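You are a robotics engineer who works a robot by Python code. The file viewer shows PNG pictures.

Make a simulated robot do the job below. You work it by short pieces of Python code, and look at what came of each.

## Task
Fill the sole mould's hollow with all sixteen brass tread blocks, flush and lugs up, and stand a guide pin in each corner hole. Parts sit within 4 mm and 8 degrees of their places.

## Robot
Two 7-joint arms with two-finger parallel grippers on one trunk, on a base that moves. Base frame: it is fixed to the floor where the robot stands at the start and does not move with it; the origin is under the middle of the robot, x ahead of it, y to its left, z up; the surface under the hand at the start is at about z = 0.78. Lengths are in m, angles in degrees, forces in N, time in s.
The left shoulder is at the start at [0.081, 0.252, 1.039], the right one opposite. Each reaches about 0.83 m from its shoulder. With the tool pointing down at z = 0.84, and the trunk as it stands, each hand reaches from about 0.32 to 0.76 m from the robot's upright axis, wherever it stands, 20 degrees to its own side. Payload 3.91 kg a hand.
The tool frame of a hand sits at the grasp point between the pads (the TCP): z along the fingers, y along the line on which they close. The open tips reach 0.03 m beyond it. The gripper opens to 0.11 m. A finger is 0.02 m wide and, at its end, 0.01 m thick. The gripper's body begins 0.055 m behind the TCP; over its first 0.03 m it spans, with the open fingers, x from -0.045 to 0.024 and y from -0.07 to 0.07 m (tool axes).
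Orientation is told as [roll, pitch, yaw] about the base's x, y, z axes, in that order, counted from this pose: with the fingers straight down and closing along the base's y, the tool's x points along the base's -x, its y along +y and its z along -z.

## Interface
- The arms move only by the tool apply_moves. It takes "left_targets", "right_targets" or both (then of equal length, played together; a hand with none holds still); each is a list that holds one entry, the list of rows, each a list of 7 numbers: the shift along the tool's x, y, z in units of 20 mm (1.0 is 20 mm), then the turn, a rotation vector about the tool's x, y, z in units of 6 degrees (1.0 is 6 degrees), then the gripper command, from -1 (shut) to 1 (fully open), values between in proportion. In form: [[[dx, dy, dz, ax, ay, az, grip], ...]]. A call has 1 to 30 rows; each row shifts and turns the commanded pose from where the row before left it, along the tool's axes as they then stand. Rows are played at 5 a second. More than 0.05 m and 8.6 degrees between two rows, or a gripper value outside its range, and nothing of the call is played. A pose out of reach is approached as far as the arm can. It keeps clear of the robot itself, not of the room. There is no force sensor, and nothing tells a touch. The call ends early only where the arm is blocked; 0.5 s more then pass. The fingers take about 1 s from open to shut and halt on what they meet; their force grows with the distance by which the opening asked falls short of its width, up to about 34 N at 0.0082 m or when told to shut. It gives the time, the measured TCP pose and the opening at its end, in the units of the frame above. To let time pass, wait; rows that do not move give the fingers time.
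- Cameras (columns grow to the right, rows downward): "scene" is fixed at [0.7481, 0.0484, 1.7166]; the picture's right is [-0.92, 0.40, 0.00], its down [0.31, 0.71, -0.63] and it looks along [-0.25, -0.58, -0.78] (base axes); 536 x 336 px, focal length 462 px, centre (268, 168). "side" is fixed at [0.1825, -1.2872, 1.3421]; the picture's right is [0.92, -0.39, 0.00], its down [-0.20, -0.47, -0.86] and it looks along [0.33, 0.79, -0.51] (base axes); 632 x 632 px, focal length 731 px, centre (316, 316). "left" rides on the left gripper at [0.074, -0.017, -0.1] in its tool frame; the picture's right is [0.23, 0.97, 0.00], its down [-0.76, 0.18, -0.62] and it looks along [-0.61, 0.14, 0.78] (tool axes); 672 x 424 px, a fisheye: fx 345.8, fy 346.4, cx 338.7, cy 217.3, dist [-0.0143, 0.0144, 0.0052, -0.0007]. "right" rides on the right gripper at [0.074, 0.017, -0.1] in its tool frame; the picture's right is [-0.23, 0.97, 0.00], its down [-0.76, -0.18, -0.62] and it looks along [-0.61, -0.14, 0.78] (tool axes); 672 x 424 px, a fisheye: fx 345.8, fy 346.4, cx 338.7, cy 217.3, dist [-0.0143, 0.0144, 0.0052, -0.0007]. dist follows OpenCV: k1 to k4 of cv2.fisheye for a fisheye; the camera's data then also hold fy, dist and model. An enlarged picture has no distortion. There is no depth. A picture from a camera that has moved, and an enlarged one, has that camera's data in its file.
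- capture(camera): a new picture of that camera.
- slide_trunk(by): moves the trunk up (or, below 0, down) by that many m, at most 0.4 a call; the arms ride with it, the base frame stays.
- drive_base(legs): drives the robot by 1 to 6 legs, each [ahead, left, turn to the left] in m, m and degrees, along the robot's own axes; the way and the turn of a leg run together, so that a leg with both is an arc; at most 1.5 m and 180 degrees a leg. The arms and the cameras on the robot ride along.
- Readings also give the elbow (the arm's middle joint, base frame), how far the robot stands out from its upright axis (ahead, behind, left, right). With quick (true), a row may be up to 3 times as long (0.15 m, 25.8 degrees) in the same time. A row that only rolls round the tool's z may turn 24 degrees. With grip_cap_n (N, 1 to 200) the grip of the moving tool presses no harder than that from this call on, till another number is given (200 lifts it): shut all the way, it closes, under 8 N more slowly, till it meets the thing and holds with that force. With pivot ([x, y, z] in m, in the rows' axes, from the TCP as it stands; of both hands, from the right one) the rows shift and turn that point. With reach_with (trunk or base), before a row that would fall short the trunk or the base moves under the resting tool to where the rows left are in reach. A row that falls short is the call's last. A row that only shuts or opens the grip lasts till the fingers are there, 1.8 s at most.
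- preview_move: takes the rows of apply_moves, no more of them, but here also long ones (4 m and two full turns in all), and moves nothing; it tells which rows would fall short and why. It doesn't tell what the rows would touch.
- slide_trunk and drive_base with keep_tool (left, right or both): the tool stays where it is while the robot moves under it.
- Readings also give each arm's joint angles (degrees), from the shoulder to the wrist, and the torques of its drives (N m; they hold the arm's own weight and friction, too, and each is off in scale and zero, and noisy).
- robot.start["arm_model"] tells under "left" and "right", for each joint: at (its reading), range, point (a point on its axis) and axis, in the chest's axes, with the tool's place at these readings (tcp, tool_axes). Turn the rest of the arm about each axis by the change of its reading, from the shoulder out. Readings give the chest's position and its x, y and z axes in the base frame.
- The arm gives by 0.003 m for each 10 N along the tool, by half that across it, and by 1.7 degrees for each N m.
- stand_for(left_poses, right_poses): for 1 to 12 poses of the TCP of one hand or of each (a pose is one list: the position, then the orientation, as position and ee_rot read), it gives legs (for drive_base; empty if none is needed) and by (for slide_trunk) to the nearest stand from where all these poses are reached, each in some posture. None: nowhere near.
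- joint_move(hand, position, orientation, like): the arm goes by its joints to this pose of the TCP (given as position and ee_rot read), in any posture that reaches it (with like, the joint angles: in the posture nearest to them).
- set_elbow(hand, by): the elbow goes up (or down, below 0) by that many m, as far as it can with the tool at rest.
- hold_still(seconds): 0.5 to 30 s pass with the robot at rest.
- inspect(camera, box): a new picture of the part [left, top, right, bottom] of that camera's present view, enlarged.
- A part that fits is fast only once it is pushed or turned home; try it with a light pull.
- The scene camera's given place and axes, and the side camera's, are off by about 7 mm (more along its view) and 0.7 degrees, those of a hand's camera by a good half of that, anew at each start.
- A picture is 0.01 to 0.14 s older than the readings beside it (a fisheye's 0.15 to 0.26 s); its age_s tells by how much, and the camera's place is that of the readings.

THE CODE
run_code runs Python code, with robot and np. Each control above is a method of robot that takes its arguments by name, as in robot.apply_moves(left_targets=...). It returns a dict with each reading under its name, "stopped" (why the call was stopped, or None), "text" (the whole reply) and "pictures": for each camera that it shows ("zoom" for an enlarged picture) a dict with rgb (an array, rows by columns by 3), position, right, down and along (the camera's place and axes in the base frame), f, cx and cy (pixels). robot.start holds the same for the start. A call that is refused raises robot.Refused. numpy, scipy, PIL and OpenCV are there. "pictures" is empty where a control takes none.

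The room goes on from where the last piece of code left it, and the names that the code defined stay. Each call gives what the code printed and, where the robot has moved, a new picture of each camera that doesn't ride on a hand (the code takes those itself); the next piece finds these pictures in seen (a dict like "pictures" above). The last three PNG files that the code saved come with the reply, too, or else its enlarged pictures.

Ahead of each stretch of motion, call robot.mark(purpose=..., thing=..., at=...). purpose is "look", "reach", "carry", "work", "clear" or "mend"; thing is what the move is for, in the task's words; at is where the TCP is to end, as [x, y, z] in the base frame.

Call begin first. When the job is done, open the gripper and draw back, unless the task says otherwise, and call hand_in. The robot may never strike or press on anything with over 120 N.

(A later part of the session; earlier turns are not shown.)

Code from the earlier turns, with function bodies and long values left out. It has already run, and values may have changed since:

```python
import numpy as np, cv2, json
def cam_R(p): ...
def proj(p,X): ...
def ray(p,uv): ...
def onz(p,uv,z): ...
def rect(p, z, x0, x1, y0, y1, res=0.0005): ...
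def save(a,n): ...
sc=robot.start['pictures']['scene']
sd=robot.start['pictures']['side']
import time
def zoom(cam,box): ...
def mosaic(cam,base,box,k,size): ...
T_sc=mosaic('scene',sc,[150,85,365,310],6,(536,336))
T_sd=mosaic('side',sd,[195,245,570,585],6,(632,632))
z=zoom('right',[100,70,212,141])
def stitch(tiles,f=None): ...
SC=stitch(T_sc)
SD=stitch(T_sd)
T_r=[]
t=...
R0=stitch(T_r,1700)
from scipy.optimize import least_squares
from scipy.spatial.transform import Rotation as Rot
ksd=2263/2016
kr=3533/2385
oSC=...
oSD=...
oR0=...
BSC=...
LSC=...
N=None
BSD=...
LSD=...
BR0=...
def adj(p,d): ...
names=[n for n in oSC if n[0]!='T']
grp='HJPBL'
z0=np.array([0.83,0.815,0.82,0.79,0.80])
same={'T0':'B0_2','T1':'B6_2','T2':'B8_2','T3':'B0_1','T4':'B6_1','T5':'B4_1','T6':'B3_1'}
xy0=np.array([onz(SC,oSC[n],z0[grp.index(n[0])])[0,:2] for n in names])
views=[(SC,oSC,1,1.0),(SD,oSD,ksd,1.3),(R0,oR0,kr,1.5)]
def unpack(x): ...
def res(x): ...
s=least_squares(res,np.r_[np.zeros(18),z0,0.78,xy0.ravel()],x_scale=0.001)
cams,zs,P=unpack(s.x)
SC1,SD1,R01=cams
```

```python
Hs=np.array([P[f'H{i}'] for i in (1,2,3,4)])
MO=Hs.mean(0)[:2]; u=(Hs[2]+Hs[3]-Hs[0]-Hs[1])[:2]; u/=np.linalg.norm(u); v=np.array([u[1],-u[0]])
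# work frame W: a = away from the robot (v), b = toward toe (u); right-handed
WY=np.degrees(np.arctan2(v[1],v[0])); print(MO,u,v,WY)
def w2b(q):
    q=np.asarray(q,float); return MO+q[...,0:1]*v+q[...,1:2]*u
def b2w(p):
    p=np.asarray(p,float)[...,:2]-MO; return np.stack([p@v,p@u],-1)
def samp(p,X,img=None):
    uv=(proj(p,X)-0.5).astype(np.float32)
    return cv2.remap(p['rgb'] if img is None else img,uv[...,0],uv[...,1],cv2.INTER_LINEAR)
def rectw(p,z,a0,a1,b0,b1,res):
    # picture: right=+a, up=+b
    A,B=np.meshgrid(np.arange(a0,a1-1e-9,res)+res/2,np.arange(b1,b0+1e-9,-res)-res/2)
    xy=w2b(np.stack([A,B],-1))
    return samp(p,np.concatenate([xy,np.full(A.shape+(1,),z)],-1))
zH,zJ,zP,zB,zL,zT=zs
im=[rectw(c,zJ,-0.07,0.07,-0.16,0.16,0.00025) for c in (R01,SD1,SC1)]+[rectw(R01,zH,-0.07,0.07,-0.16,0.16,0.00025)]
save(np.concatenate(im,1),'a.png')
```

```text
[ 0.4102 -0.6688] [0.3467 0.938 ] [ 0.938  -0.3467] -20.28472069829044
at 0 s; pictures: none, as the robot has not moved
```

View /workdir/runs/start0/a.png

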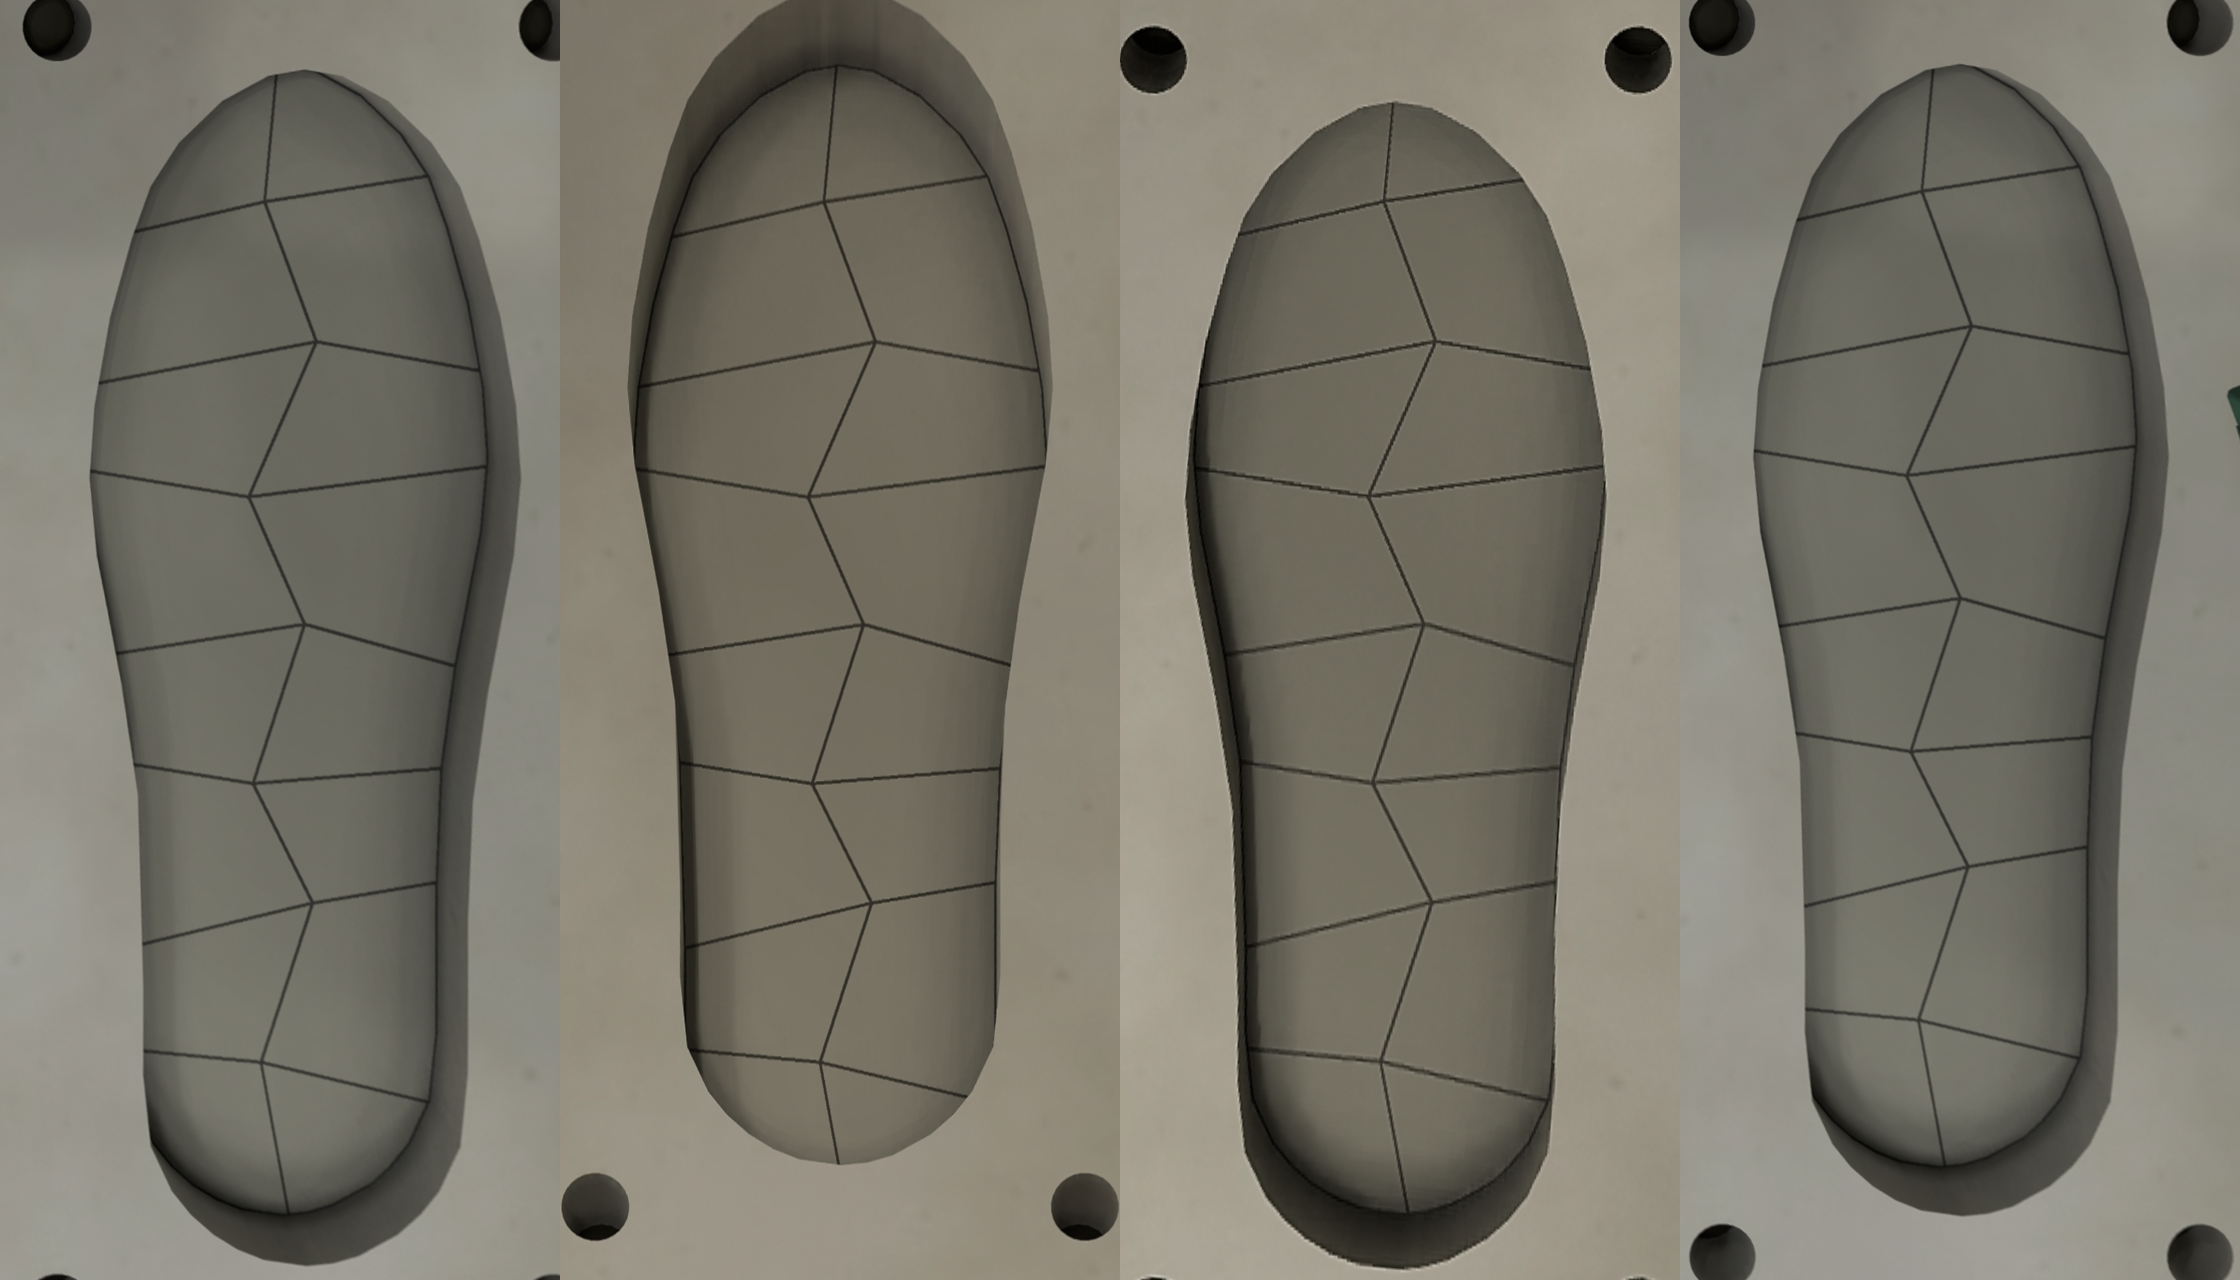

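```python
def px2w(q): q=np.asarray(q,float); return np.stack([-0.07+q[...,0]*0.00025,0.16-q[...,1]*0.00025],-1)
# rim outline
RES=0.000125
def rim(c):
    g=cv2.cvtColor(rectw(c,zH,-0.07,0.07,-0.16,0.16,RES),cv2.COLOR_RGB2GRAY).astype(np.float32)
    return g
from scipy.ndimage import map_coordinates, gaussian_filter, gaussian_filter1d
rough=px2w(np.array([(280,65),(315,71),(360,98),(400,130),(430,177),(452,237),(470,302),(483,380),(488,458),(484,530),(468,600),(455,680),(442,768),(438,870),(437,960),(437,1033),(430,1101),(410,1144),(385,1176),(358,1196),(320,1211),(280,1216),(240,1211),(202,1196),(175,1176),(150,1144),(130,1101),(125,1033),(124,960),(123,870),(120,768),(107,680),(94,600),(80,530),(74,458),(79,380),(93,302),(111,237),(133,177),(162,130),(202,98),(245,71)]))
def resample(poly,step):
    out=[];nn=[]
    for i in range(len(poly)):
        a,b=poly[i],poly[(i+1)%len(poly)]; L=np.linalg.norm(b-a); n=max(1,int(round(L/step)))
        t=(np.arange(n)+.5)/n; out.append(a+(b-a)*t[:,None]); d=(b-a)/L; nn.append(np.tile([d[1],-d[0]],(n,1)))
    return np.concatenate(out),np.concatenate(nn)
def area(p): return 0.5*np.sum(p[:,0]*np.roll(p[:,1],-1)-p[:,1]*np.roll(p[:,0],-1))
def ccw(p): return p if area(p)>0 else p[::-1]
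def gray(p):
    if 'g' not in p: p['g']=cv2.cvtColor(p['rgb'],cv2.COLOR_RGB2GRAY).astype(np.float32)
    return p['g']
def w3(q,z): xy=w2b(q); return np.concatenate([xy,np.full(xy.shape[:-1]+(1,),z)],-1)
pts,nn=resample(ccw(rough),0.001)
ss=np.arange(-0.002,0.00201,0.00005)
offs=[]
for c in (R01,SD1,SC1):
    pr=samp(c,w3(pts[:,None]+nn[:,None]*ss[None,:,None],zH),gray(c))
    g=gaussian_filter1d(pr,3,axis=1,order=1); offs.append(ss[g.argmax(1)])
offs=np.array(offs); print(np.median(offs-np.median(offs,0),1),np.std(offs-np.median(offs,0),1))
RIM=pts+nn*np.median(offs,0)[:,None]
RIMs=gaussian_filter1d(RIM,1.0,axis=0,mode='wrap')
print(RIM.min(0),RIM.max(0))
cl=px2w(np.array([(290.6,1223),(262,1062),(312,903),(254,783),(304,625),(249,497),(316,342),(265,202),(278,55)]))
le=px2w(np.array([(127,1049),(126,947),(121,762),(107,655),(74,467),(79,386),(113,237)]))
re=px2w(np.array([(428,1102),(436,882),(440,768),(455,665),(486,466),(479,371),(428,176)]))
def clip(poly,a,b):
    # keep left of a->b
    n=np.array([-(b-a)[1],(b-a)[0]]); d=(poly-a)@n; out=[]
    for i in range(len(poly)):
        j=(i+1)%len(poly)
        if d[i]>=0: out.append(poly[i])
        if (d[i]>=0)!=(d[j]>=0): out.append(poly[i]+(poly[j]-poly[i])*d[i]/(d[i]-d[j]))
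    return np.array(out)
CELL={}
for side,e in (('N',le),('F',re)):
    for k in range(8):
        p=RIMs.copy()
        if side=='N':
            if k>0: p=clip(p,e[k-1],cl[k])
            if k<7: p=clip(p,cl[k+1],e[k])
            p=clip(p,cl[k],cl[k+1])
        else:
            if k>0: p=clip(p,cl[k],e[k-1])
            if k<7: p=clip(p,e[k],cl[k+1])
            p=clip(p,cl[k+1],cl[k])
        p=cv2.approxPolyDP((p*1000).astype(np.float32).reshape(-1,1,2),0.12,True).reshape(-1,2).astype(float)/1000
        CELL[f'{side}{k}']=ccw(p)
def corners(p,thr=35):
    p=cv2.approxPolyDP((p*1000).astype(np.float32).reshape(-1,1,2),0.5,True).reshape(-1,2).astype(float)/1000
    d1=p-np.roll(p,1,0); d2=np.roll(p,-1,0)-p
    a=np.degrees(np.arctan2(d1[:,0]*d2[:,1]-d1[:,1]*d2[:,0],(d1*d2).sum(1)))
    return p[a>thr]
def rot2(t): return np.array([[np.cos(t),-np.sin(t)],[np.sin(t),np.cos(t)]])
def kabsch(A,B):
    a=A-A.mean(0); b=B-B.mean(0); t=np.arctan2(np.sum(a[:,0]*b[:,1]-a[:,1]*b[:,0]),np.sum(a*b))
    T=B.mean(0)-rot2(t)@A.mean(0); return t,T,np.sqrt(np.mean(np.sum((A@rot2(t).T+T-B)**2,1)))
BC={b:ccw(b2w(np.array([P[f'B{b}_{i}'] for i in range(len(BSC[b]))]))) for b in range(16)}
def inset(p,d):
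    q=p.copy()
    for i in range(len(p)):
        a,b=p[i],p[(i+1)%len(p)]; t=(b-a)/np.linalg.norm(b-a); n=np.array([-t[1],t[0]])
        q=clip(q,a+n*d,b+n*d)
    return q
MATCH={}
for b in range(16):
    r=[]
    for n,p in CELL.items():
        c=corners(inset(cv2.convexHull((p*1000).astype(np.float32)).reshape(-1,2).astype(float)/1000,0.001))
        c=ccw(c)
        if len(c)!=len(BC[b]): continue
        for k in range(len(c)):
            t,T,e=kabsch(np.roll(c,k,0),BC[b]); r.append((e,n,t,T))
    r.sort(key=lambda x:x[0]); MATCH[b]=r[0]
    print(b,[(x[1],round(x[0]*1000,2),round(np.degrees(x[2]),1)) for x in r[:3]])
print({n:(len(p),len(corners(p))) for n,p in CELL.items()})
```

```text
[0. 0. 0.] [0.0002 0.0003 0.0001]
[-0.0518 -0.144 ] [0.052 0.144]
0 [('N2', np.float64(0.79), np.float64(-28.5)), ('F1', np.float64(3.88), np.float64(-104.5)), ('N4', np.float64(4.06), np.float64(-28.2))]
1 [('N1', np.float64(0.92), np.float64(-166.9)), ('N3', np.float64(1.91), np.float64(-165.4)), ('F3', np.float64(2.17), np.float64(19.9))]
2 [('F7', np.float64(0.79), np.float64(26.5)), ('F0', np.float64(3.23), np.float64(3.1)), ('F0', np.float64(3.87), np.float64(124.5))]
3 [('N6', np.float64(0.79), np.float64(6.3)), ('F1', np.float64(4.87), np.float64(-69.1)), ('F5', np.float64(5.12), np.float64(18.0))]
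4 [('F3', np.float64(0.91), np.float64(-8.4)), ('N3', np.float64(2.26), np.float64(166.3)), ('N1', np.float64(2.54), np.float64(164.8))]
5 [('N3', np.float64(0.82), np.float64(68.4)), ('N1', np.float64(2.28), np.float64(66.9)), ('F3', np.float64(2.41), np.float64(-106.4))]
6 [('F4', np.float64(0.73), np.float64(177.3)), ('F1', np.float64(3.79), np.float64(-85.3)), ('N4', np.float64(4.58), np.float64(-8.8))]
7 [('N7', np.float64(1.01), np.float64(-0.3)), ('N0', np.float64(1.5), np.float64(-88.4)), ('F7', np.float64(7.52), np.float64(86.6))]
8 [('N4', np.float64(0.74), np.float64(42.0)), ('F1', np.float64(3.83), np.float64(-35.0)), ('F4', np.float64(4.2), np.float64(-132.1))]
9 [('F0', np.float64(1.0), np.float64(55.7)), ('F7', np.float64(3.33), np.float64(79.2)), ('F0', np.float64(3.41), np.float64(176.1))]
10 [('F5', np.float64(0.86), np.float64(-176.3)), ('N5', np.float64(2.0), np.float64(2.9)), ('N6', np.float64(4.87), np.float64(172.0))]
11 [('F6', np.float64(0.83), np.float64(39.5)), ('N4', np.float64(3.45), np.float64(-139.5)), ('N2', np.float64(4.95), np.float64(-139.3))]
12 [('N5', np.float64(1.06), np.float64(171.0)), ('F5', np.float64(2.07), np.float64(-8.3)), ('F3', np.float64(6.16), np.float64(-6.1))]
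13 [('F2', np.float64(0.78), np.float64(63.4)), ('N3', np.float64(5.54), np.float64(72.6)), ('N2', np.float64(5.96), np.float64(-116.2))]
14 [('F1', np.float64(0.82), np.float64(-173.7)), ('F4', np.float64(2.81), np.float64(88.9)), ('N4', np.float64(3.47), np.float64(-96.8))]
15 [('N7', np.float64(0.52), np.float64(-106.0)), ('N0', np.float64(0.67), np.float64(165.8)), ('F7', np.float64(6.83), np.float64(-18.9))]
{'N0': (14, 3), 'N1': (5, 4), 'N2': (5, 4), 'N3': (4, 4), 'N4': (5, 4), 'N5': (5, 4), 'N6': (5, 4), 'N7': (11, 3), 'F0': (10, 3), 'F1': (13, 4), 'F2': (6, 4), 'F3': (7, 4), 'F4': (5, 4), 'F5': (6, 4), 'F6': (7, 4), 'F7': (9, 3)}
at 0 s; pictures: none, as the robot has not moved
```

```python
def hull(p): return ccw(cv2.convexHull((p*1000).astype(np.float32)).reshape(-1,2).astype(float)/1000)
def fitc(b,n,d):
    c=ccw(corners(inset(hull(CELL[n]),d)))
    if len(c)!=len(BC[b]): return (0,0,9)
    return min((kabsch(np.roll(c,k,0),BC[b]) for k in range(len(c))),key=lambda x:x[2])
for d in (0.0005,0.001,0.00125,0.0015,0.00175,0.002):
    print(d,[round(fitc(b,MATCH[b][1],d)[2]*1000,2) for b in range(16)],[round(fitc(b,'N0',d)[2]*1000,2) for b in (7,15)])
def overlay(c,z,ctr,polys,half=0.036,res=0.00015):
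    im=rectw(c,z,ctr[0]-half,ctr[0]+half,ctr[1]-half,ctr[1]+half,res).copy()
    im=np.clip(im.astype(float)*1.5,0,255).astype(np.uint8)
    for p,col in polys:
        q=np.stack([(p[:,0]-ctr[0]+half)/res-.5,(ctr[1]+half-p[:,1])/res-.5],-1)
        cv2.polylines(im,[np.round(q*16).astype(np.int32)],True,col,1,cv2.LINE_AA,4)
    return im
def grid(ims,n):
    while len(ims)%n: ims=ims+[np.zeros_like(ims[0])]
    return np.concatenate([np.concatenate(ims[i:i+n],1) for i in range(0,len(ims),n)],0)
ims=[]
for b,n in ((7,'N7'),(7,'N0'),(15,'N7'),(15,'N0')):
    t,T,e=fitc(b,n,0.0015); ims.append(overlay(SC1,zB,BC[b].mean(0),[(CELL[n]@rot2(t).T+T,(255,0,255)),(inset(hull(CELL[n]),0.0015)@rot2(t).T+T,(0,255,255))]))
save(grid(ims,2),'a.png')
```

```text
0.0005 [np.float64(0.35), np.float64(0.23), np.float64(0.09), np.float64(0.25), np.float64(0.3), np.float64(0.27), np.float64(0.13), np.float64(0.25), np.float64(0.35), np.float64(0.31), np.float64(0.19), np.float64(0.25), np.float64(0.35), np.float64(0.32), np.float64(0.31), np.float64(0.73)] [np.float64(0.86), np.float64(0.08)]
0.001 [np.float64(0.79), np.float64(0.92), np.float64(0.79), np.float64(0.79), np.float64(0.91), np.float64(0.82), np.float64(0.73), np.float64(1.01), np.float64(0.74), np.float64(1.0), np.float64(0.86), np.float64(0.83), np.float64(1.06), np.float64(0.78), np.float64(0.82), np.float64(0.52)] [np.float64(1.5), np.float64(0.67)]
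0.00125 [np.float64(1.14), np.float64(1.29), np.float64(1.18), np.float64(1.14), np.float64(1.26), np.float64(1.18), np.float64(1.1), np.float64(1.41), np.float64(1.08), np.float64(1.39), np.float64(1.23), np.float64(1.19), np.float64(1.43), np.float64(1.13), np.float64(1.15), np.float64(0.78)] [np.float64(1.84), np.float64(1.02)]
0.0015 [np.float64(1.49), np.float64(1.66), np.float64(1.59), np.float64(1.5), np.float64(1.62), np.float64(1.55), np.float64(1.47), np.float64(1.8), np.float64(1.43), np.float64(1.77), np.float64(1.6), np.float64(1.54), np.float64(1.81), np.float64(1.48), np.float64(1.49), np.float64(1.13)] [np.float64(2.18), np.float64(1.37)]
0.00175 [np.float64(1.86), np.float64(2.04), np.float64(1.99), np.float64(1.87), np.float64(1.98), np.float64(1.91), np.float64(1.83), np.float64(2.2), np.float64(1.79), np.float64(2.16), np.float64(1.97), np.float64(1.9), np.float64(2.19), np.float64(1.84), np.float64(1.83), np.float64(1.5)] [np.float64(2.52), np.float64(1.71)]
0.002 [np.float64(2.22), np.float64(2.41), np.float64(2.4), np.float64(2.23), np.float64(2.34), np.float64(2.28), np.float64(2.2), np.float64(2.6), np.float64(2.15), np.float64(2.54), np.float64(2.34), np.float64(2.26), np.float64(2.57), np.float64(2.21), np.float64(2.18), np.float64(1.89)] [np.float64(2.86), np.float64(2.06)]
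at 0 s; pictures: a.png
```

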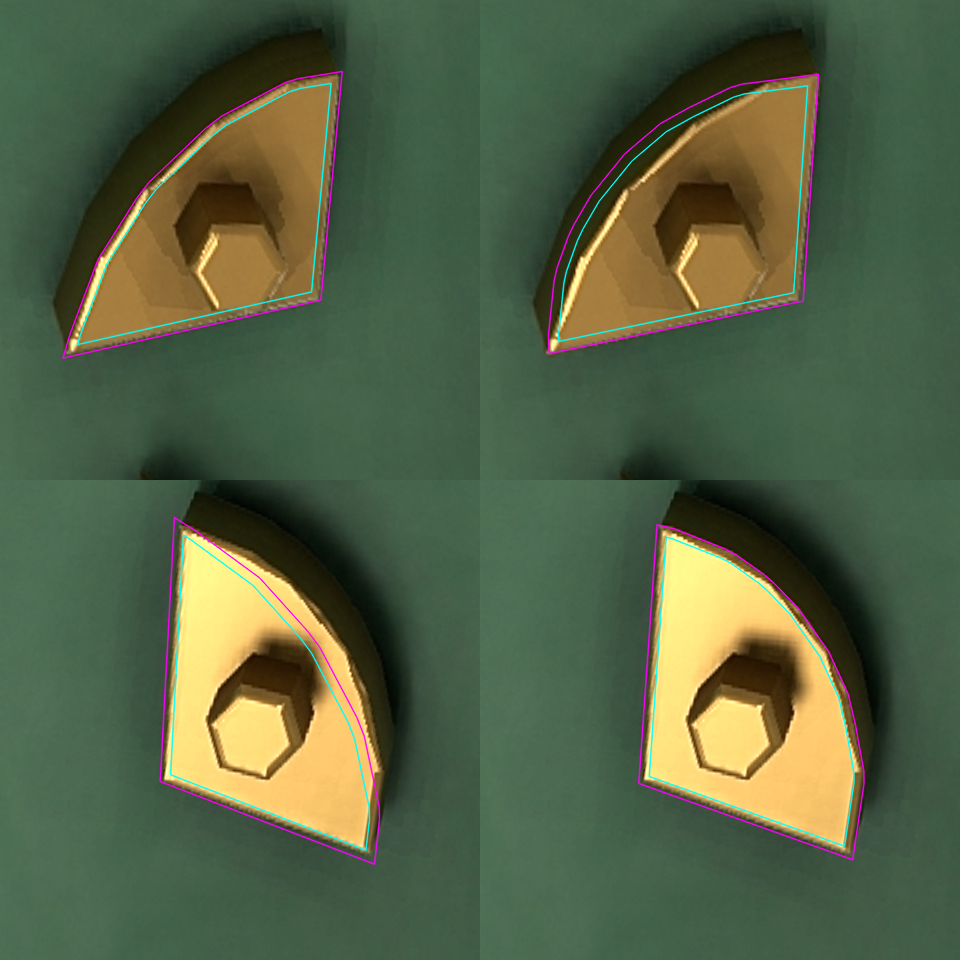

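```python
MATCH[15]=(0,'N0',0,0)
B2C={b:MATCH[b][1] for b in range(16)}
print(B2C,len(set(B2C.values())))
for b in range(16): print(b,B2C[b],b2w(P[f'L{b}']),round(np.degrees(fitc(b,B2C[b],0.0004)[0]),1))
for i in range(4): print('P',i,b2w(P[f'P{i}']),'H',b2w(P[f'H{i+1}']))
L0=robot.start['pictures']['left']
print('door foot',b2w(onz(L0,[[245,90],[425,192]],0.0)))
sd1=adj(sd,s.x[6:12]); sc1=adj(sc,s.x[:6])
print('table corners',b2w(onz(sd1,[[209,270],[486,265],[145,630],[631,545]],zT)),b2w(onz(sc1,[[173,64],[315,56],[366,304]],zT)))
print('toes',onz(sd1,[[66,520],[77,595]],0.01))
print('floor edge far wall',b2w(onz(sd1,[[140,279],[350,275]],0.0)))
print('other table leg',b2w(onz(sd1,[[92,360],[120,283]],0.0)))
print('robot',b2w(np.array([0,0.])))
a=zoom('side',[330,0,632,302]); b=zoom('left',[150,0,500,300]); c=zoom('side',[0,330,300,630])
save(a['rgb'],'a.png'); save(b['rgb'],'b.png'); save(c['rgb'],'c.png')
```

```text
{0: 'N2', 1: 'N1', 2: 'F7', 3: 'N6', 4: 'F3', 5: 'N3', 6: 'F4', 7: 'N7', 8: 'N4', 9: 'F0', 10: 'F5', 11: 'F6', 12: 'N5', 13: 'F2', 14: 'F1', 15: 'N0'} 16
0 N2 [ 0.2479 -0.0867] -28.5
1 N1 [ 0.1687 -0.0988] -166.9
2 F7 [ 0.139  -0.0339] 26.5
3 N6 [0.2189 0.0246] 6.3
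4 F3 [0.1442 0.0591] -8.4
5 N3 [0.2712 0.1501] 68.3
6 F4 [0.1909 0.1624] 177.2
7 N7 [0.2724 0.2254] -0.3
8 N4 [0.1233 0.2631] 42.0
9 F0 [0.0296 0.2456] 55.7
10 F5 [-0.0478  0.248 ] -176.3
11 F6 [0.2394 0.3073] 39.5
12 N5 [0.1209 0.3578] 171.0
13 F2 [0.0458 0.3252] 63.4
14 F1 [-0.0216  0.3195] -173.7
15 N0 [-0.0841  0.3608] 165.8
P 0 [0.2943 0.0323] H [ 0.0597 -0.1543]
P 1 [0.1262 0.1395] H [-0.0597 -0.1542]
P 2 [0.2216 0.3818] H [-0.0597  0.1542]
P 3 [0.0264 0.3829] H [0.0597 0.1543]
door foot [[0.2314 0.4974]
 [0.2172 1.3574]]
table corners [[-0.1354  0.4182]
 [ 0.3251  0.416 ]
 [-0.1332 -0.2527]
 [ 0.3254 -0.1778]] [[ 0.3223 -0.4142]
 [-0.1335 -0.4124]
 [-0.1322  0.4196]]
toes [[ 0.1017  0.0999  0.01  ]
 [ 0.0995 -0.1308  0.01  ]]
floor edge far wall [[-0.5852  1.8543]
 [ 0.228   1.8517]]
other table leg [[-0.6485  1.3083]
 [-0.6564  1.8253]]
robot [-0.6166  0.4852]
at 0 s; pictures: a.png, b.png, c.png
```

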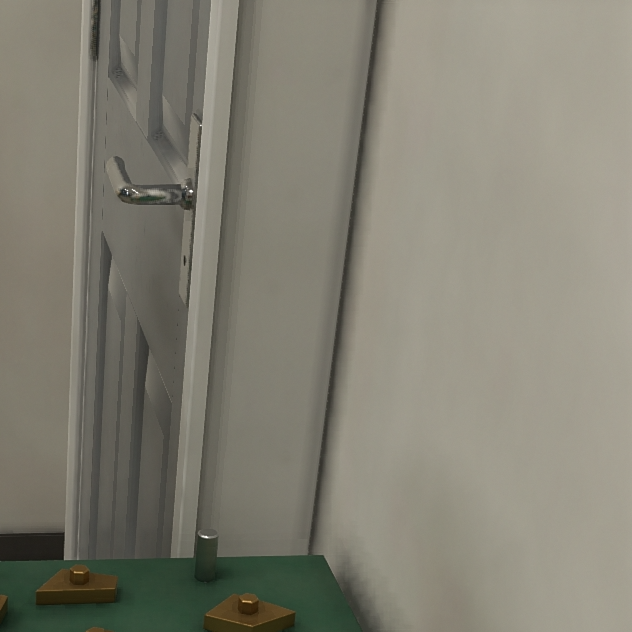

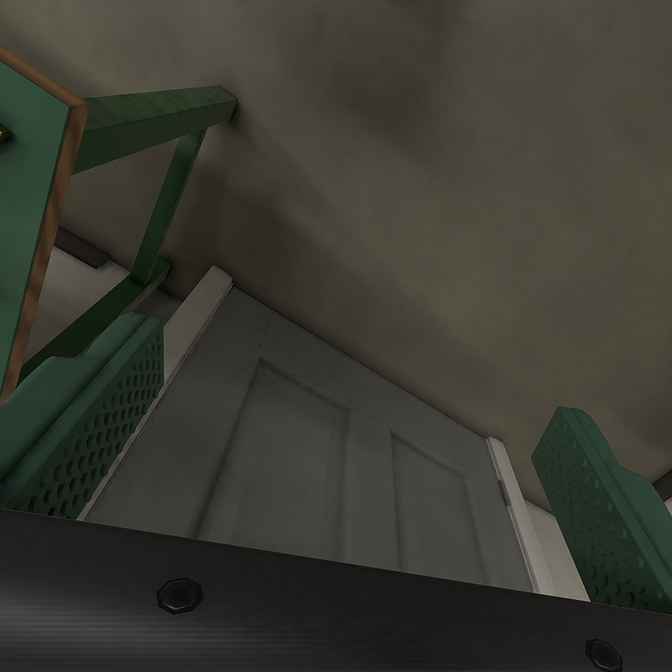

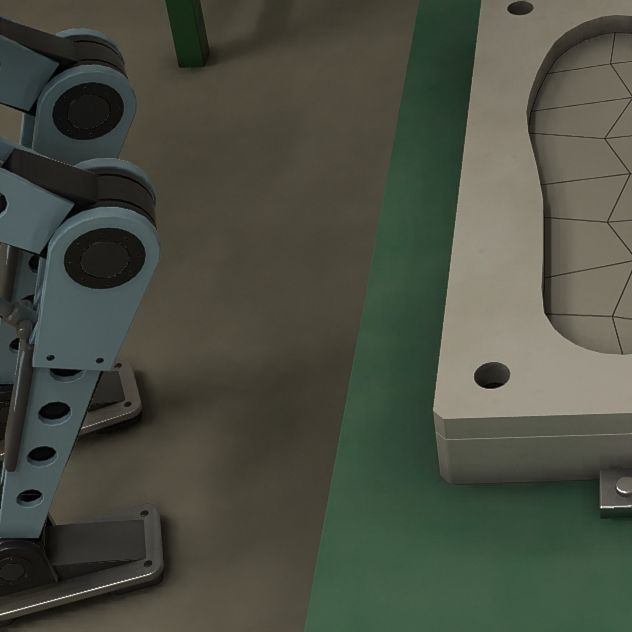

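```python
zs_a=adj(a,s.x[6:12])
def hline(p,uv):
    d=ray(p,uv); o=b2w(p['position']); dd=np.stack([d[:,:2]@v,d[:,:2]@u],-1); return o,dd
for nm,uv in (('inner',[(378,0),(311,553)]),('fr1',[(238,0),(199,530)]),('fr2',[(211,0),(172,555)]),('handle',[(125,195)])):
    o,dd=hline(zs_a,uv); print(nm,[[round(o[0]+d[0]/d[1]*(bb-o[1]),3) for bb in (0.43,0.46,0.5,0.55)] for d in dd])
print('frame foot',b2w(onz(b,[(214,265),(232,277),(487,438),(497,438)],0)))
print('leg foot',b2w(onz(b,[(222,86),(238,100),(170,262)],0)))
print('skirting',b2w(onz(b,[(104,258),(60,228)],0)))
print('wall/floor scene',b2w(onz(sc1,[[203,55]],0)))
zz=zoom('scene',[0,0,268,168]); zz2=zoom('scene',[0,168,268,336]); save(np.concatenate([zz['rgb'],zz2['rgb']]),'a.png')
zz3=zoom('scene',[290,0,536,230]); save(zz3['rgb'],'b.png')
zz4=zoom('side',[110,0,320,210]); save(zz4['rgb'],'c.png')
```

```text
inner [[np.float64(0.314), np.float64(0.323), np.float64(0.335), np.float64(0.349)], [np.float64(0.317), np.float64(0.325), np.float64(0.337), np.float64(0.351)]]
fr1 [[np.float64(0.22), np.float64(0.227), np.float64(0.235), np.float64(0.245)], [np.float64(0.224), np.float64(0.23), np.float64(0.238), np.float64(0.249)]]
fr2 [[np.float64(0.202), np.float64(0.208), np.float64(0.215), np.float64(0.225)], [np.float64(0.204), np.float64(0.209), np.float64(0.217), np.float64(0.226)]]
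handle [[np.float64(0.151), np.float64(0.156), np.float64(0.161), np.float64(0.168)]]
frame foot [[0.2158 0.4782]
 [0.2179 0.5238]
 [0.2315 1.3244]
 [0.2156 1.3485]]
leg foot [[-0.0989  0.3622]
 [-0.0959  0.3965]
 [ 0.2651  0.3915]]
skirting [[0.3395 0.263 ]
 [0.3292 0.1644]]
wall/floor scene [[ 0.3555 -1.5022]]
at 0 s; pictures: a.png, b.png, c.png
```

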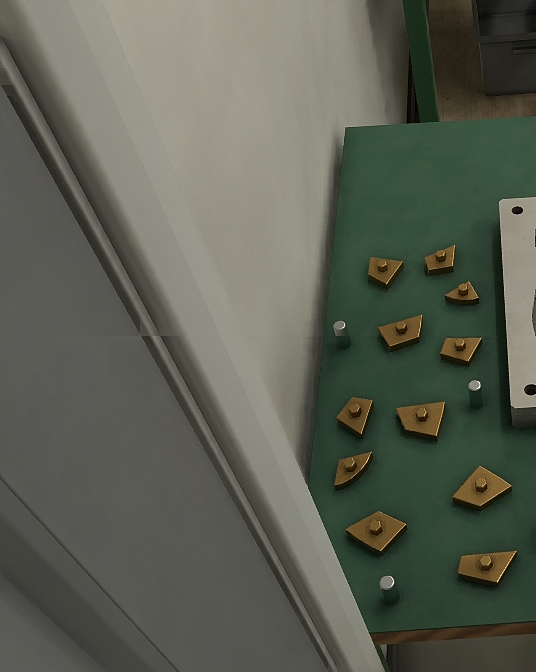

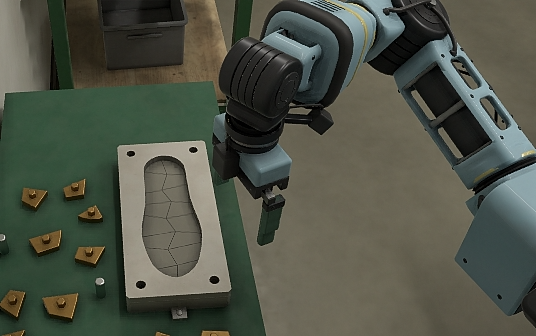

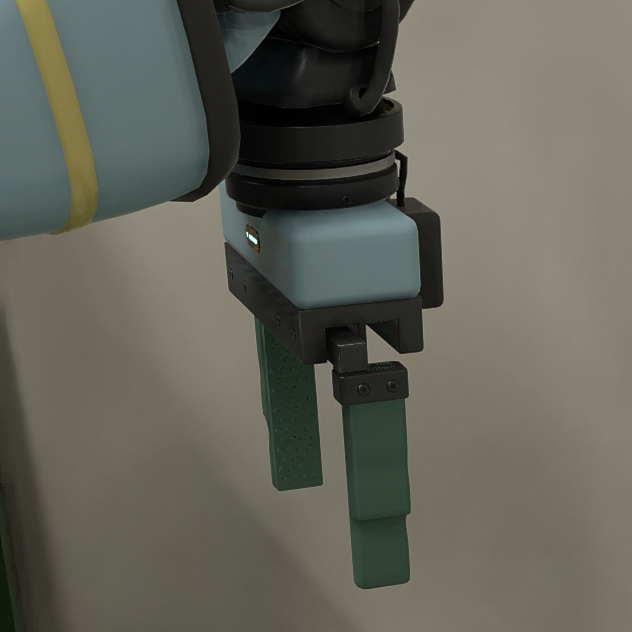

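```python
def crop(p,X,half,k):
    c=proj(p,X); x,y=int(c[0]),int(c[1]); im=p['rgb'][max(y-half,0):y+half,max(x-half,0):x+half]
    return np.clip(cv2.resize(im,(2*half*k,2*half*k),interpolation=cv2.INTER_CUBIC)*1.6,0,255).astype(np.uint8)
ims=[crop(SD1,P['L0']-[0,0,.012],160,2),crop(SD1,P['P0']-[0,0,.02],160,2),crop(R01,P['L14']-[0,0,.012],160,2),crop(R01,P['H3'],80,4)]
save(grid(ims,2),'a.png')
```

```text
at 0 s; pictures: a.png
```

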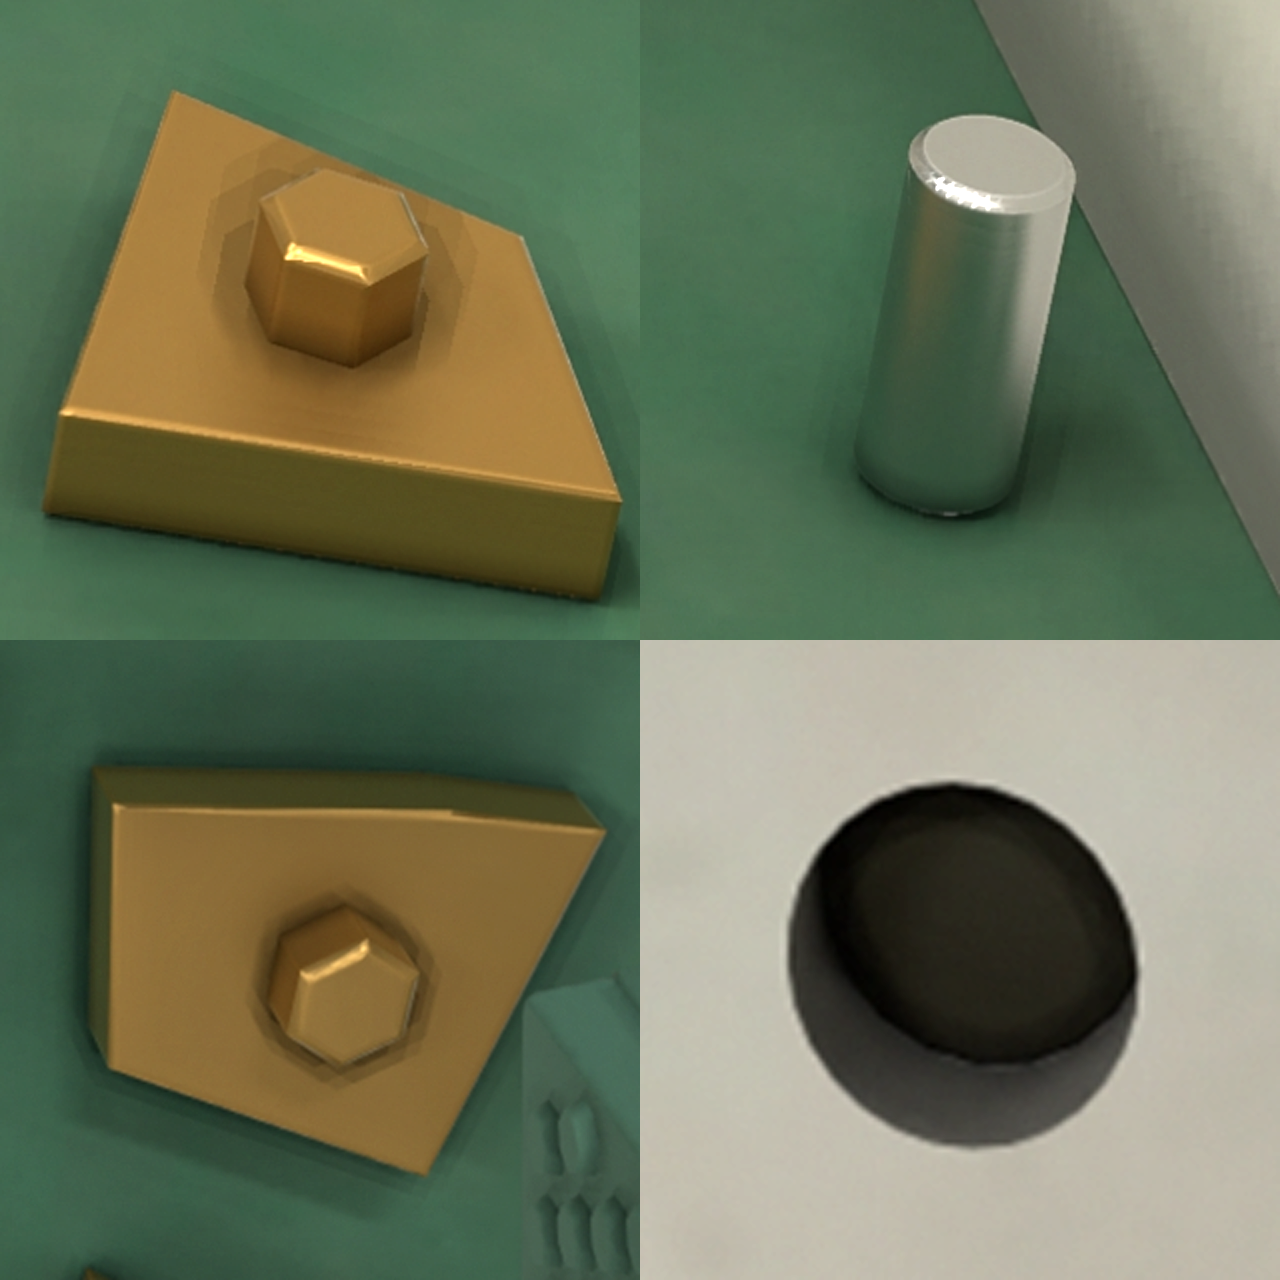

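```python
# All models live in the work frame W (a,b,z).  Cameras are converted into W.
RW=np.array([[v[0],v[1],0],[u[0],u[1],0],[0,0,1.]]); OW=np.r_[MO,0]
def camW(p):
    q=dict(p); q['position']=RW@(p['position']-OW)
    M=cam_R(p); U,_,Vt=np.linalg.svd(M); M=U@Vt
    q['right'],q['down'],q['along']=M@RW.T
    return q
def chan(p,name):
    k='ch_'+name
    if k not in p['cache']:
        im=p['rgb'].astype(np.float32)
        if name=='g': c=im.mean(2)
        elif name=='brass': c=im[...,0]-im[...,2]*0.6-im[...,1]*0.4
        elif name=='rg': c=im[...,0]-im[...,1]
        p['cache'][k]=c
    return p['cache'][k]
def measure(p,X,Tn,On,kind,rng,ch='g',sig=1.0):
    uv=proj(p,X); t=proj(p,X+Tn*1e-4)-uv; t/=np.linalg.norm(t,axis=1)[:,None]+1e-12
    n=np.stack([t[:,1],-t[:,0]],-1); o=proj(p,X+On*1e-4)-uv; n*=np.where((n*o).sum(1)<0,-1,1)[:,None]
    st=0.25; pad=4*sig+1; ss=np.arange(-rng-pad,rng+pad+1e-6,st); img=chan(p,ch); pr=0
    for k in (-1.5,0,1.5):
        g=(uv[:,None]+n[:,None]*ss[None,:,None]+t[:,None]*k-0.5).astype(np.float32)
        pr=pr+cv2.remap(img,g[...,0],g[...,1],cv2.INTER_LINEAR,borderValue=float('nan'))/3
    ok=np.isfinite(pr).all(1); pr=np.nan_to_num(pr)
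    if kind=='line': r=gaussian_filter1d(pr,sig/st,axis=1,order=2,truncate=5)*(sig/st)**2*2.5
    else:
        r=gaussian_filter1d(pr,sig/st,axis=1,order=1)*(sig/st)*2.5
        r=r if kind=='up' else (-r if kind=='down' else np.abs(r))
    m=int(pad/st); r=r[:,m:-m]; s2=ss[m:-m]
    i=r.argmax(1); ok&=(i>0)&(i<r.shape[1]-1); i=np.clip(i,1,r.shape[1]-2); I=np.arange(len(i))
    y0,y1,y2=r[I,i-1],r[I,i],r[I,i+1]; d=0.5*(y0-y2)/np.minimum(y0-2*y1+y2,-1e-9)
    off=s2[i]+np.clip(d,-1,1)*st
    return uv+n*off[:,None],n,np.where(ok,y1,0),off
def e3(q,z): q=np.asarray(q,float); return np.concatenate([q,np.full(q.shape[:-1]+(1,),z)],-1)
def seg(a,b,n,lo=0.08,hi=0.92):
    t=np.linspace(lo,hi,n)[:,None]; d=(b-a)/np.linalg.norm(b-a); return a+(b-a)*t,np.tile(d,(n,1))
def perp(T): return np.stack([T[:,1],-T[:,0],0*T[:,0]],-1)
CW=[camW(c) for c in (SC1,SD1,R01)]
for c in CW: c['cache']={}
def rectW(p,z,a0,a1,b0,b1,res):
    A,B=np.meshgrid(np.arange(a0,a1-1e-9,res)+res/2,np.arange(b1,b0+1e-9,-res)-res/2)
    return samp(p,e3(np.stack([A,B],-1),z))
print('outer',onz(CW[0],[(598,95),(607,87),(947,67),(958,73),(1065,677),(1055,688),(647,714),(633,705)],zH))
# model params: cl(9x2) le(7x2) re(7x2) holes(4x2) rh, half a, half b, zJ
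m0=np.r_[cl.ravel(),le.ravel(),re.ravel(),b2w(Hs).ravel(),0.0083,0.078,0.172,zJ]
def mparts(m):
    return m[:18].reshape(9,2),m[18:32].reshape(7,2),m[32:46].reshape(7,2),m[46:54].reshape(4,2),m[54],m[55],m[56],m[57]
def mould_feats(m,dens=1):
    c_,l_,r_,h_,rh,ha,hb,zj=mparts(m); F={}
    S=[seg(e3(c_[k],zj),e3(c_[k+1],zj),14*dens) for k in range(8)]+[seg(e3(c_[k+1],zj),e3(e[k],zj),14*dens,0.08,0.85) for e in (l_,r_) for k in range(7)]
    X=np.concatenate([s_[0] for s_ in S]); T=np.concatenate([s_[1] for s_ in S]); F['line']=(X,T,perp(T),'line')
    th=np.arange(32*dens)*2*np.pi/(32*dens); O=np.stack([np.cos(th),np.sin(th),0*th],-1)
    F['hole']=(np.concatenate([e3(h,zH)+O*rh for h in h_]),np.tile(perp(O),(4,1)),np.tile(O,(4,1)),'up')
    cs=e3(np.array([(ha,-hb),(ha,hb),(-ha,hb),(-ha,-hb)]),zH)
    S=[seg(cs[k],cs[(k+1)%4],(60,30)[k%2]*dens,0.05,0.95) for k in range(4)]
    X=np.concatenate([s_[0] for s_ in S]); T=np.concatenate([s_[1] for s_ in S]); F['outer']=(X,T,perp(T),'down')
    return F
def inpoly(pts,poly,margin=0):
    c=(poly*1000).astype(np.float32).reshape(-1,1,2)
    return np.array([cv2.pointPolygonTest(c,(float(x*1000),float(y*1000)),True) for x,y in pts])/1000>margin
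def through(p,X,z):
    d=p['position']-X; return (X+d*((z-X[:,2])/d[:,2])[:,None])[:,:2]
```

```text
outer [[ 0.0847 -0.1743  0.8243]
 [ 0.0803 -0.1794  0.8243]
 [-0.08   -0.1789  0.8243]
 [-0.0847 -0.1743  0.8243]
 [-0.0841  0.1744  0.8243]
 [-0.0795  0.1792  0.8243]
 [ 0.0796  0.1788  0.8243]
 [ 0.0848  0.1741  0.8243]]
at 0 s; pictures: none, as the robot has not moved
```

```python
m=m0.copy(); m[55]=0.0846; m[56]=0.1791
RIMW=RIMs.copy()
def rim_feat(R):
    T=np.roll(R,-1,0)-np.roll(R,1,0); T=e3(T/np.linalg.norm(T,axis=1)[:,None],0); return (e3(R,zH),T,perp(T),'up')
dc=np.zeros(18)
for it in range(4):
    C=[adj(c,dc[6*i:6*i+6]) for i,c in enumerate(CW)]
    F=mould_feats(m,2); obs=[]
    for i,c in enumerate(C):
        for k,(X,T,O,kind) in F.items():
            q,n,st,off=measure(c,X,T,O,kind,4 if it<2 else 2.5,sig=1.2)
            ok=st>6
            if k=='line': ok&=inpoly(through(c,X,zH),RIMW,0.002)
            obs.append((i,k,ok,q,n))
    def res(x):
        C=[adj(c,x[6*i:6*i+6]) for i,c in enumerate(CW)]; F=mould_feats(x[18:],2)
        r=[((proj(C[i],F[k][0][ok])-q[ok])*n[ok]).sum(1)/0.3 for i,k,ok,q,n in obs]
        return np.concatenate(r+[x[:18]/np.tile([.001]*3+[.001]*3,3),(x[18:]-m0)/np.r_[[0.0005]*54,0.001,1,1,0.001]])
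    s2=least_squares(res,np.r_[dc,m],x_scale=0.001,loss='soft_l1'); dc,m=s2.x[:18],s2.x[18:]
    print(np.median(np.abs(s2.fun))*.3,m[46:]*1000)
print(dc.reshape(3,6))
CW=[adj(c,dc[6*i:6*i+6]) for i,c in enumerate(CW)]; MM=m.copy(); zJ=m[57]
# rim again
X,T,O,_=rim_feat(RIMW); offs=[]
ss=np.arange(-0.0012,0.00121,0.00002)
for c in CW:
    pr=samp(c,X[:,None]+O[:,None]*ss[None,:,None],chan(c,'g')); g=gaussian_filter1d(pr,8,axis=1,order=1); offs.append(ss[g.argmax(1)])
offs=np.array(offs); print(np.median(offs,1),np.median(np.abs(offs-np.median(offs,0)),1))
RIMW=gaussian_filter1d(RIMW+O[:,:2]*np.median(offs,0)[:,None],0.7,axis=0,mode='wrap')
RIMP=cv2.approxPolyDP((RIMW*1000).astype(np.float32).reshape(-1,1,2),0.12,True).reshape(-1,2).astype(float)
print(RIMP.round(1).tolist())
# scribed outline at wall foot vs rim
X,T,O,_=rim_feat(RIMW); X=X.copy(); X[:,2]=zJ
for c in CW:
    ok=inpoly(through(c,X,zH),RIMW,0.003)
    pr=samp(c,X[:,None]+O[:,None]*ss[None,:,None],chan(c,'g')); print(ok.sum(),np.median(ss[pr.argmin(1)][ok]))
```

```text
0.05389355497567204 [  59.6823 -154.2962  -59.6937 -154.2678  -59.6986  154.2727   59.7019  154.2395    8.2201   84.6162  179.1898  811.4248]
0.052466649291182894 [  59.6828 -154.297   -59.6953 -154.2665  -59.6992  154.2718   59.7023  154.2389    8.2219   84.6172  179.1894  811.4249]
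0.05233687928970407 [  59.6827 -154.2972  -59.6953 -154.2668  -59.6994  154.2719   59.7017  154.2391    8.2218   84.6172  179.1894  811.4248]
0.0523372660983488 [  59.6827 -154.2971  -59.6952 -154.2669  -59.6994  154.2719   59.7016  154.2391    8.2218   84.6172  179.1894  811.4248]
[[ 0.0011  0.0006 -0.0021 -0.0016  0.0011 -0.0004]
 [ 0.0001 -0.0001 -0.0005  0.0005  0.0003 -0.    ]
 [ 0.0001  0.0001  0.     -0.0002  0.0009 -0.0004]]
[0. 0. 0.] [0. 0. 0.]
[[-0.5, 143.9], [-7.3, 142.7], [-9.3, 142.2], [-17.9, 137.6], [-20.4, 135.9], [-30.4, 126.3], [-37.3, 115.4], [-41.7, 103.2], [-47.0, 84.0], [-50.6, 63.6], [-51.9, 46.0], [-50.1, 27.0], [-44.4, -3.5], [-40.4, -30.5], [-39.1, -74.6], [-39.1, -97.8], [-37.4, -113.7], [-37.0, -115.6], [-32.9, -124.5], [-31.4, -127.1], [-27.5, -131.8], [-22.2, -136.4], [-16.1, -140.2], [-10.4, -142.4], [-7.5, -143.0], [0.5, -144.0], [6.5, -143.4], [12.3, -141.7], [22.2, -136.4], [27.5, -131.7], [31.9, -126.2], [37.1, -115.6], [37.6, -112.7], [38.4, -102.7], [39.0, -98.7], [39.1, -70.7], [39.0, -59.9], [39.6, -48.2], [39.6, -44.3], [40.4, -31.5], [43.8, -6.4], [50.1, 27.1], [51.8, 46.0], [50.6, 63.5], [46.8, 84.8], [41.8, 103.0], [37.0, 116.1], [30.5, 126.1], [19.9, 136.3], [15.6, 138.9], [9.3, 142.1], [7.3, 142.7], [0.5, 143.9]]
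157 -0.00023999999999999738
197 -0.00025999999999999743
337 -0.00021999999999999732
at 0 s; pictures: none, as the robot has not moved
```

```python
cl,le,re,HOLE,rh,ha,hb,_=mparts(MM)
def simplify(p,e): return ccw(cv2.approxPolyDP((p*1000).astype(np.float32).reshape(-1,1,2),e,True).reshape(-1,2).astype(float)/1000)
RIMP=simplify(RIMW,0.06)
def cut_lines(n):
    k=int(n[1]); L=[]
    if n[0]=='N':
        if k>0: L.append((le[k-1],cl[k]))
        if k<7: L.append((cl[k+1],le[k]))
        L.append((cl[k],cl[k+1]))
    else:
        if k>0: L.append((cl[k],re[k-1]))
        if k<7: L.append((re[k],cl[k+1]))
        L.append((cl[k+1],cl[k]))
    return L
def cellpoly(n):
    p=RIMP.copy()
    for a_,b_ in cut_lines(n): p=clip(p,a_,b_)
    return p
CELL={n:simplify(cellpoly(n),0.03) for n in CELL}
def centroid(p):
    q=np.roll(p,-1,0); cr=p[:,0]*q[:,1]-p[:,1]*q[:,0]; return ((p+q)*cr[:,None]).sum(0)/(3*cr.sum())
CC={n:centroid(p) for n,p in CELL.items()}
def halfplanes(n):
    p=simplify(hull(CELL[n]),0.08); out=[]
    for i in range(len(p)):
        a_,b_=p[i],p[(i+1)%len(p)]; t=(b_-a_)/np.linalg.norm(b_-a_); nn=np.array([t[1],-t[0]])
        inner=any(abs((a_-A)@np.array([-(B-A)[1],(B-A)[0]]))/np.linalg.norm(B-A)<1.5e-4 and abs((b_-A)@np.array([-(B-A)[1],(B-A)[0]]))/np.linalg.norm(B-A)<1.5e-4 for A,B in cut_lines(n))
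        out.append((a_-CC[n],b_-CC[n],nn,inner))
    return out
HP={n:halfplanes(n) for n in CELL}
# block-edge features in block frame (origin: cell centroid, z=0 at top face)
def block_samples(n,step=0.0015,end=0.0025):
    X=[];T=[];I=[]
    for a_,b_,nn,inner in HP[n]:
        L=np.linalg.norm(b_-a_); e=end if inner else 0.0012
        if L<2*e+0.001: continue
        x,t=seg(a_,b_,max(2,int(L/step)),e/L,1-e/L); X.append(x);T.append(t);I.append(np.full(len(x),inner))
    return np.concatenate(X),np.concatenate(T),np.concatenate(I)
BS={n:block_samples(n) for n in CELL}
def pose2(q,z): # q=(a,b,theta)
    return Rot.from_euler('z',q[2]).as_matrix(),np.array([q[0],q[1],z])
def sil_points(n,R,t,cam,g,near=None):
    # g: inset inner, inset rim, bevel, depth of lower edge
    X,T,I=BS[n]; T3=e3(T,0); O=perp(T3); d=np.where(I,g[0],g[1]); X3=e3(X,0)-O*d[:,None]
    cb=R.T@(cam['position']-t); V=cb-X3; h=(V*O).sum(1)
    if near is None: near=h>0
    ang=np.arctan2(-h,V[:,2])   # >0 for far edges
    far=X3.copy(); r=g[2]
    far+= -O*r+np.array([0,0,-r])+r*(O*np.cos(ang)[:,None]+np.array([0,0,1.])*np.sin(ang)[:,None])
    nr=X3+np.array([0,0,-g[3]])
    Y=np.where(near[:,None],nr,far)
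    return Y@R.T+t,T3@R.T,O@R.T,near,ang
BP={}
for b in range(16):
    n=B2C[b]; t_,T_,e=fitc(b,n,0.0005); BP[b]=np.r_[rot2(t_)@CC[n]+T_,t_]
g=np.array([0.0005,0.0005,0.0005,0.012]); zBt=0.7944
vis={0:range(16),1:[0,1,2,3,4,5,6,7,8,11,12,13,14,15],2:[6,8,9,10,12,13,14,15,1,2]}
for it in range(3):
    obs=[]
    for i,c in enumerate(CW):
        for b in vis[i]:
            X,T,O,near,ang=sil_points(B2C[b],*pose2(BP[b],zBt),c,g)
            q,nn,st,off=measure(c,X,T,O,'down',4 if it==0 else 2.5,'rg',1.0)
            ok=(st>4)&(np.abs(ang)>0.05)
            lug=np.linalg.norm(through(c,X,zBt+0.009)-BP[b][:2],axis=1)<0.010
            obs.append((i,b,near,ok&~lug,q,nn))
    def res(x):
        r=[]
        for i,b,near,ok,q,nn in obs:
            X=sil_points(B2C[b],*pose2(x[5+3*b:8+3*b],x[4]),CW[i],x[:4],near)[0]
            r.append(((proj(CW[i],X[ok])-q[ok])*nn[ok]).sum(1)/0.4)
        return np.concatenate(r+[[(x[2]-0.0005)/0.00002]])
    s3=least_squares(res,np.r_[g,zBt,np.concatenate([BP[b] for b in range(16)])],x_scale=0.001,loss='soft_l1')
    g=s3.x[:4]; zBt=s3.x[4]
    for b in range(16): BP[b]=s3.x[5+3*b:8+3*b]
    print(np.median(np.abs(s3.fun))*0.4,g*1000,zBt)
for b in range(16):
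    L=b2w(P[f'L{b}']); print(b,B2C[b],(BP[b][:2]*1000).round(1),round(np.degrees(BP[b][2]),2),'lug',((L-BP[b][:2])@rot2(BP[b][2])*1000).round(1))
ims=[]
for b in range(16):
    ctr=BP[b][:2]; im=rectW(CW[0],zL+0.0003,ctr[0]-.014,ctr[0]+.014,ctr[1]-.014,ctr[1]+.014,0.0001); ims.append(np.clip(im*1.4,0,255).astype(np.uint8))
save(grid(ims,4),'a.png')
```

```text
0.16406832698772456 [ 0.3731  0.4857  0.0421 12.1628] 0.7943005872212295
0.16640839974099728 [ 0.3356  0.4456  0.2387 12.1903] 0.7943660303190626
0.16616492819195836 [ 0.3351  0.4455  0.2406 12.1907] 0.7943664576142114
0 N2 [247.8 -87.5] -28.97 lug [-0.3  0.7]
1 N1 [168.6 -99.3] -167.1 lug [-0.2 -0.5]
2 F7 [138.9 -34.1] 26.61 lug [0.1 0.1]
3 N6 [219.2  24.8] 6.26 lug [-0.3 -0.2]
4 F3 [144.4  59. ] -8.35 lug [-0.2  0. ]
5 N3 [271.2 150.2] 68.2 lug [-0.1 -0. ]
6 F4 [191.1 162.5] 177.37 lug [0.1 0.1]
7 N7 [272.7 225.4] -0.46 lug [-0.3 -0. ]
8 N4 [123.3 263.1] 41.6 lug [-0.  0.]
9 F0 [ 29.7 246.1] 55.62 lug [-0.5 -0.3]
10 F5 [-47.9 248.3] -176.16 lug [-0.   0.3]
11 F6 [239.5 307.5] 39.17 lug [-0.3 -0.1]
12 N5 [121.1 358. ] 170.55 lug [0.1 0.3]
13 F2 [ 45.7 325.7] 63.26 lug [-0.4 -0.3]
14 F1 [-21.8 319.9] -173.7 lug [-0.1  0.4]
15 N0 [-84.3 361.2] 165.84 lug [-0.2  0.3]
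at 0 s; pictures: a.png
```

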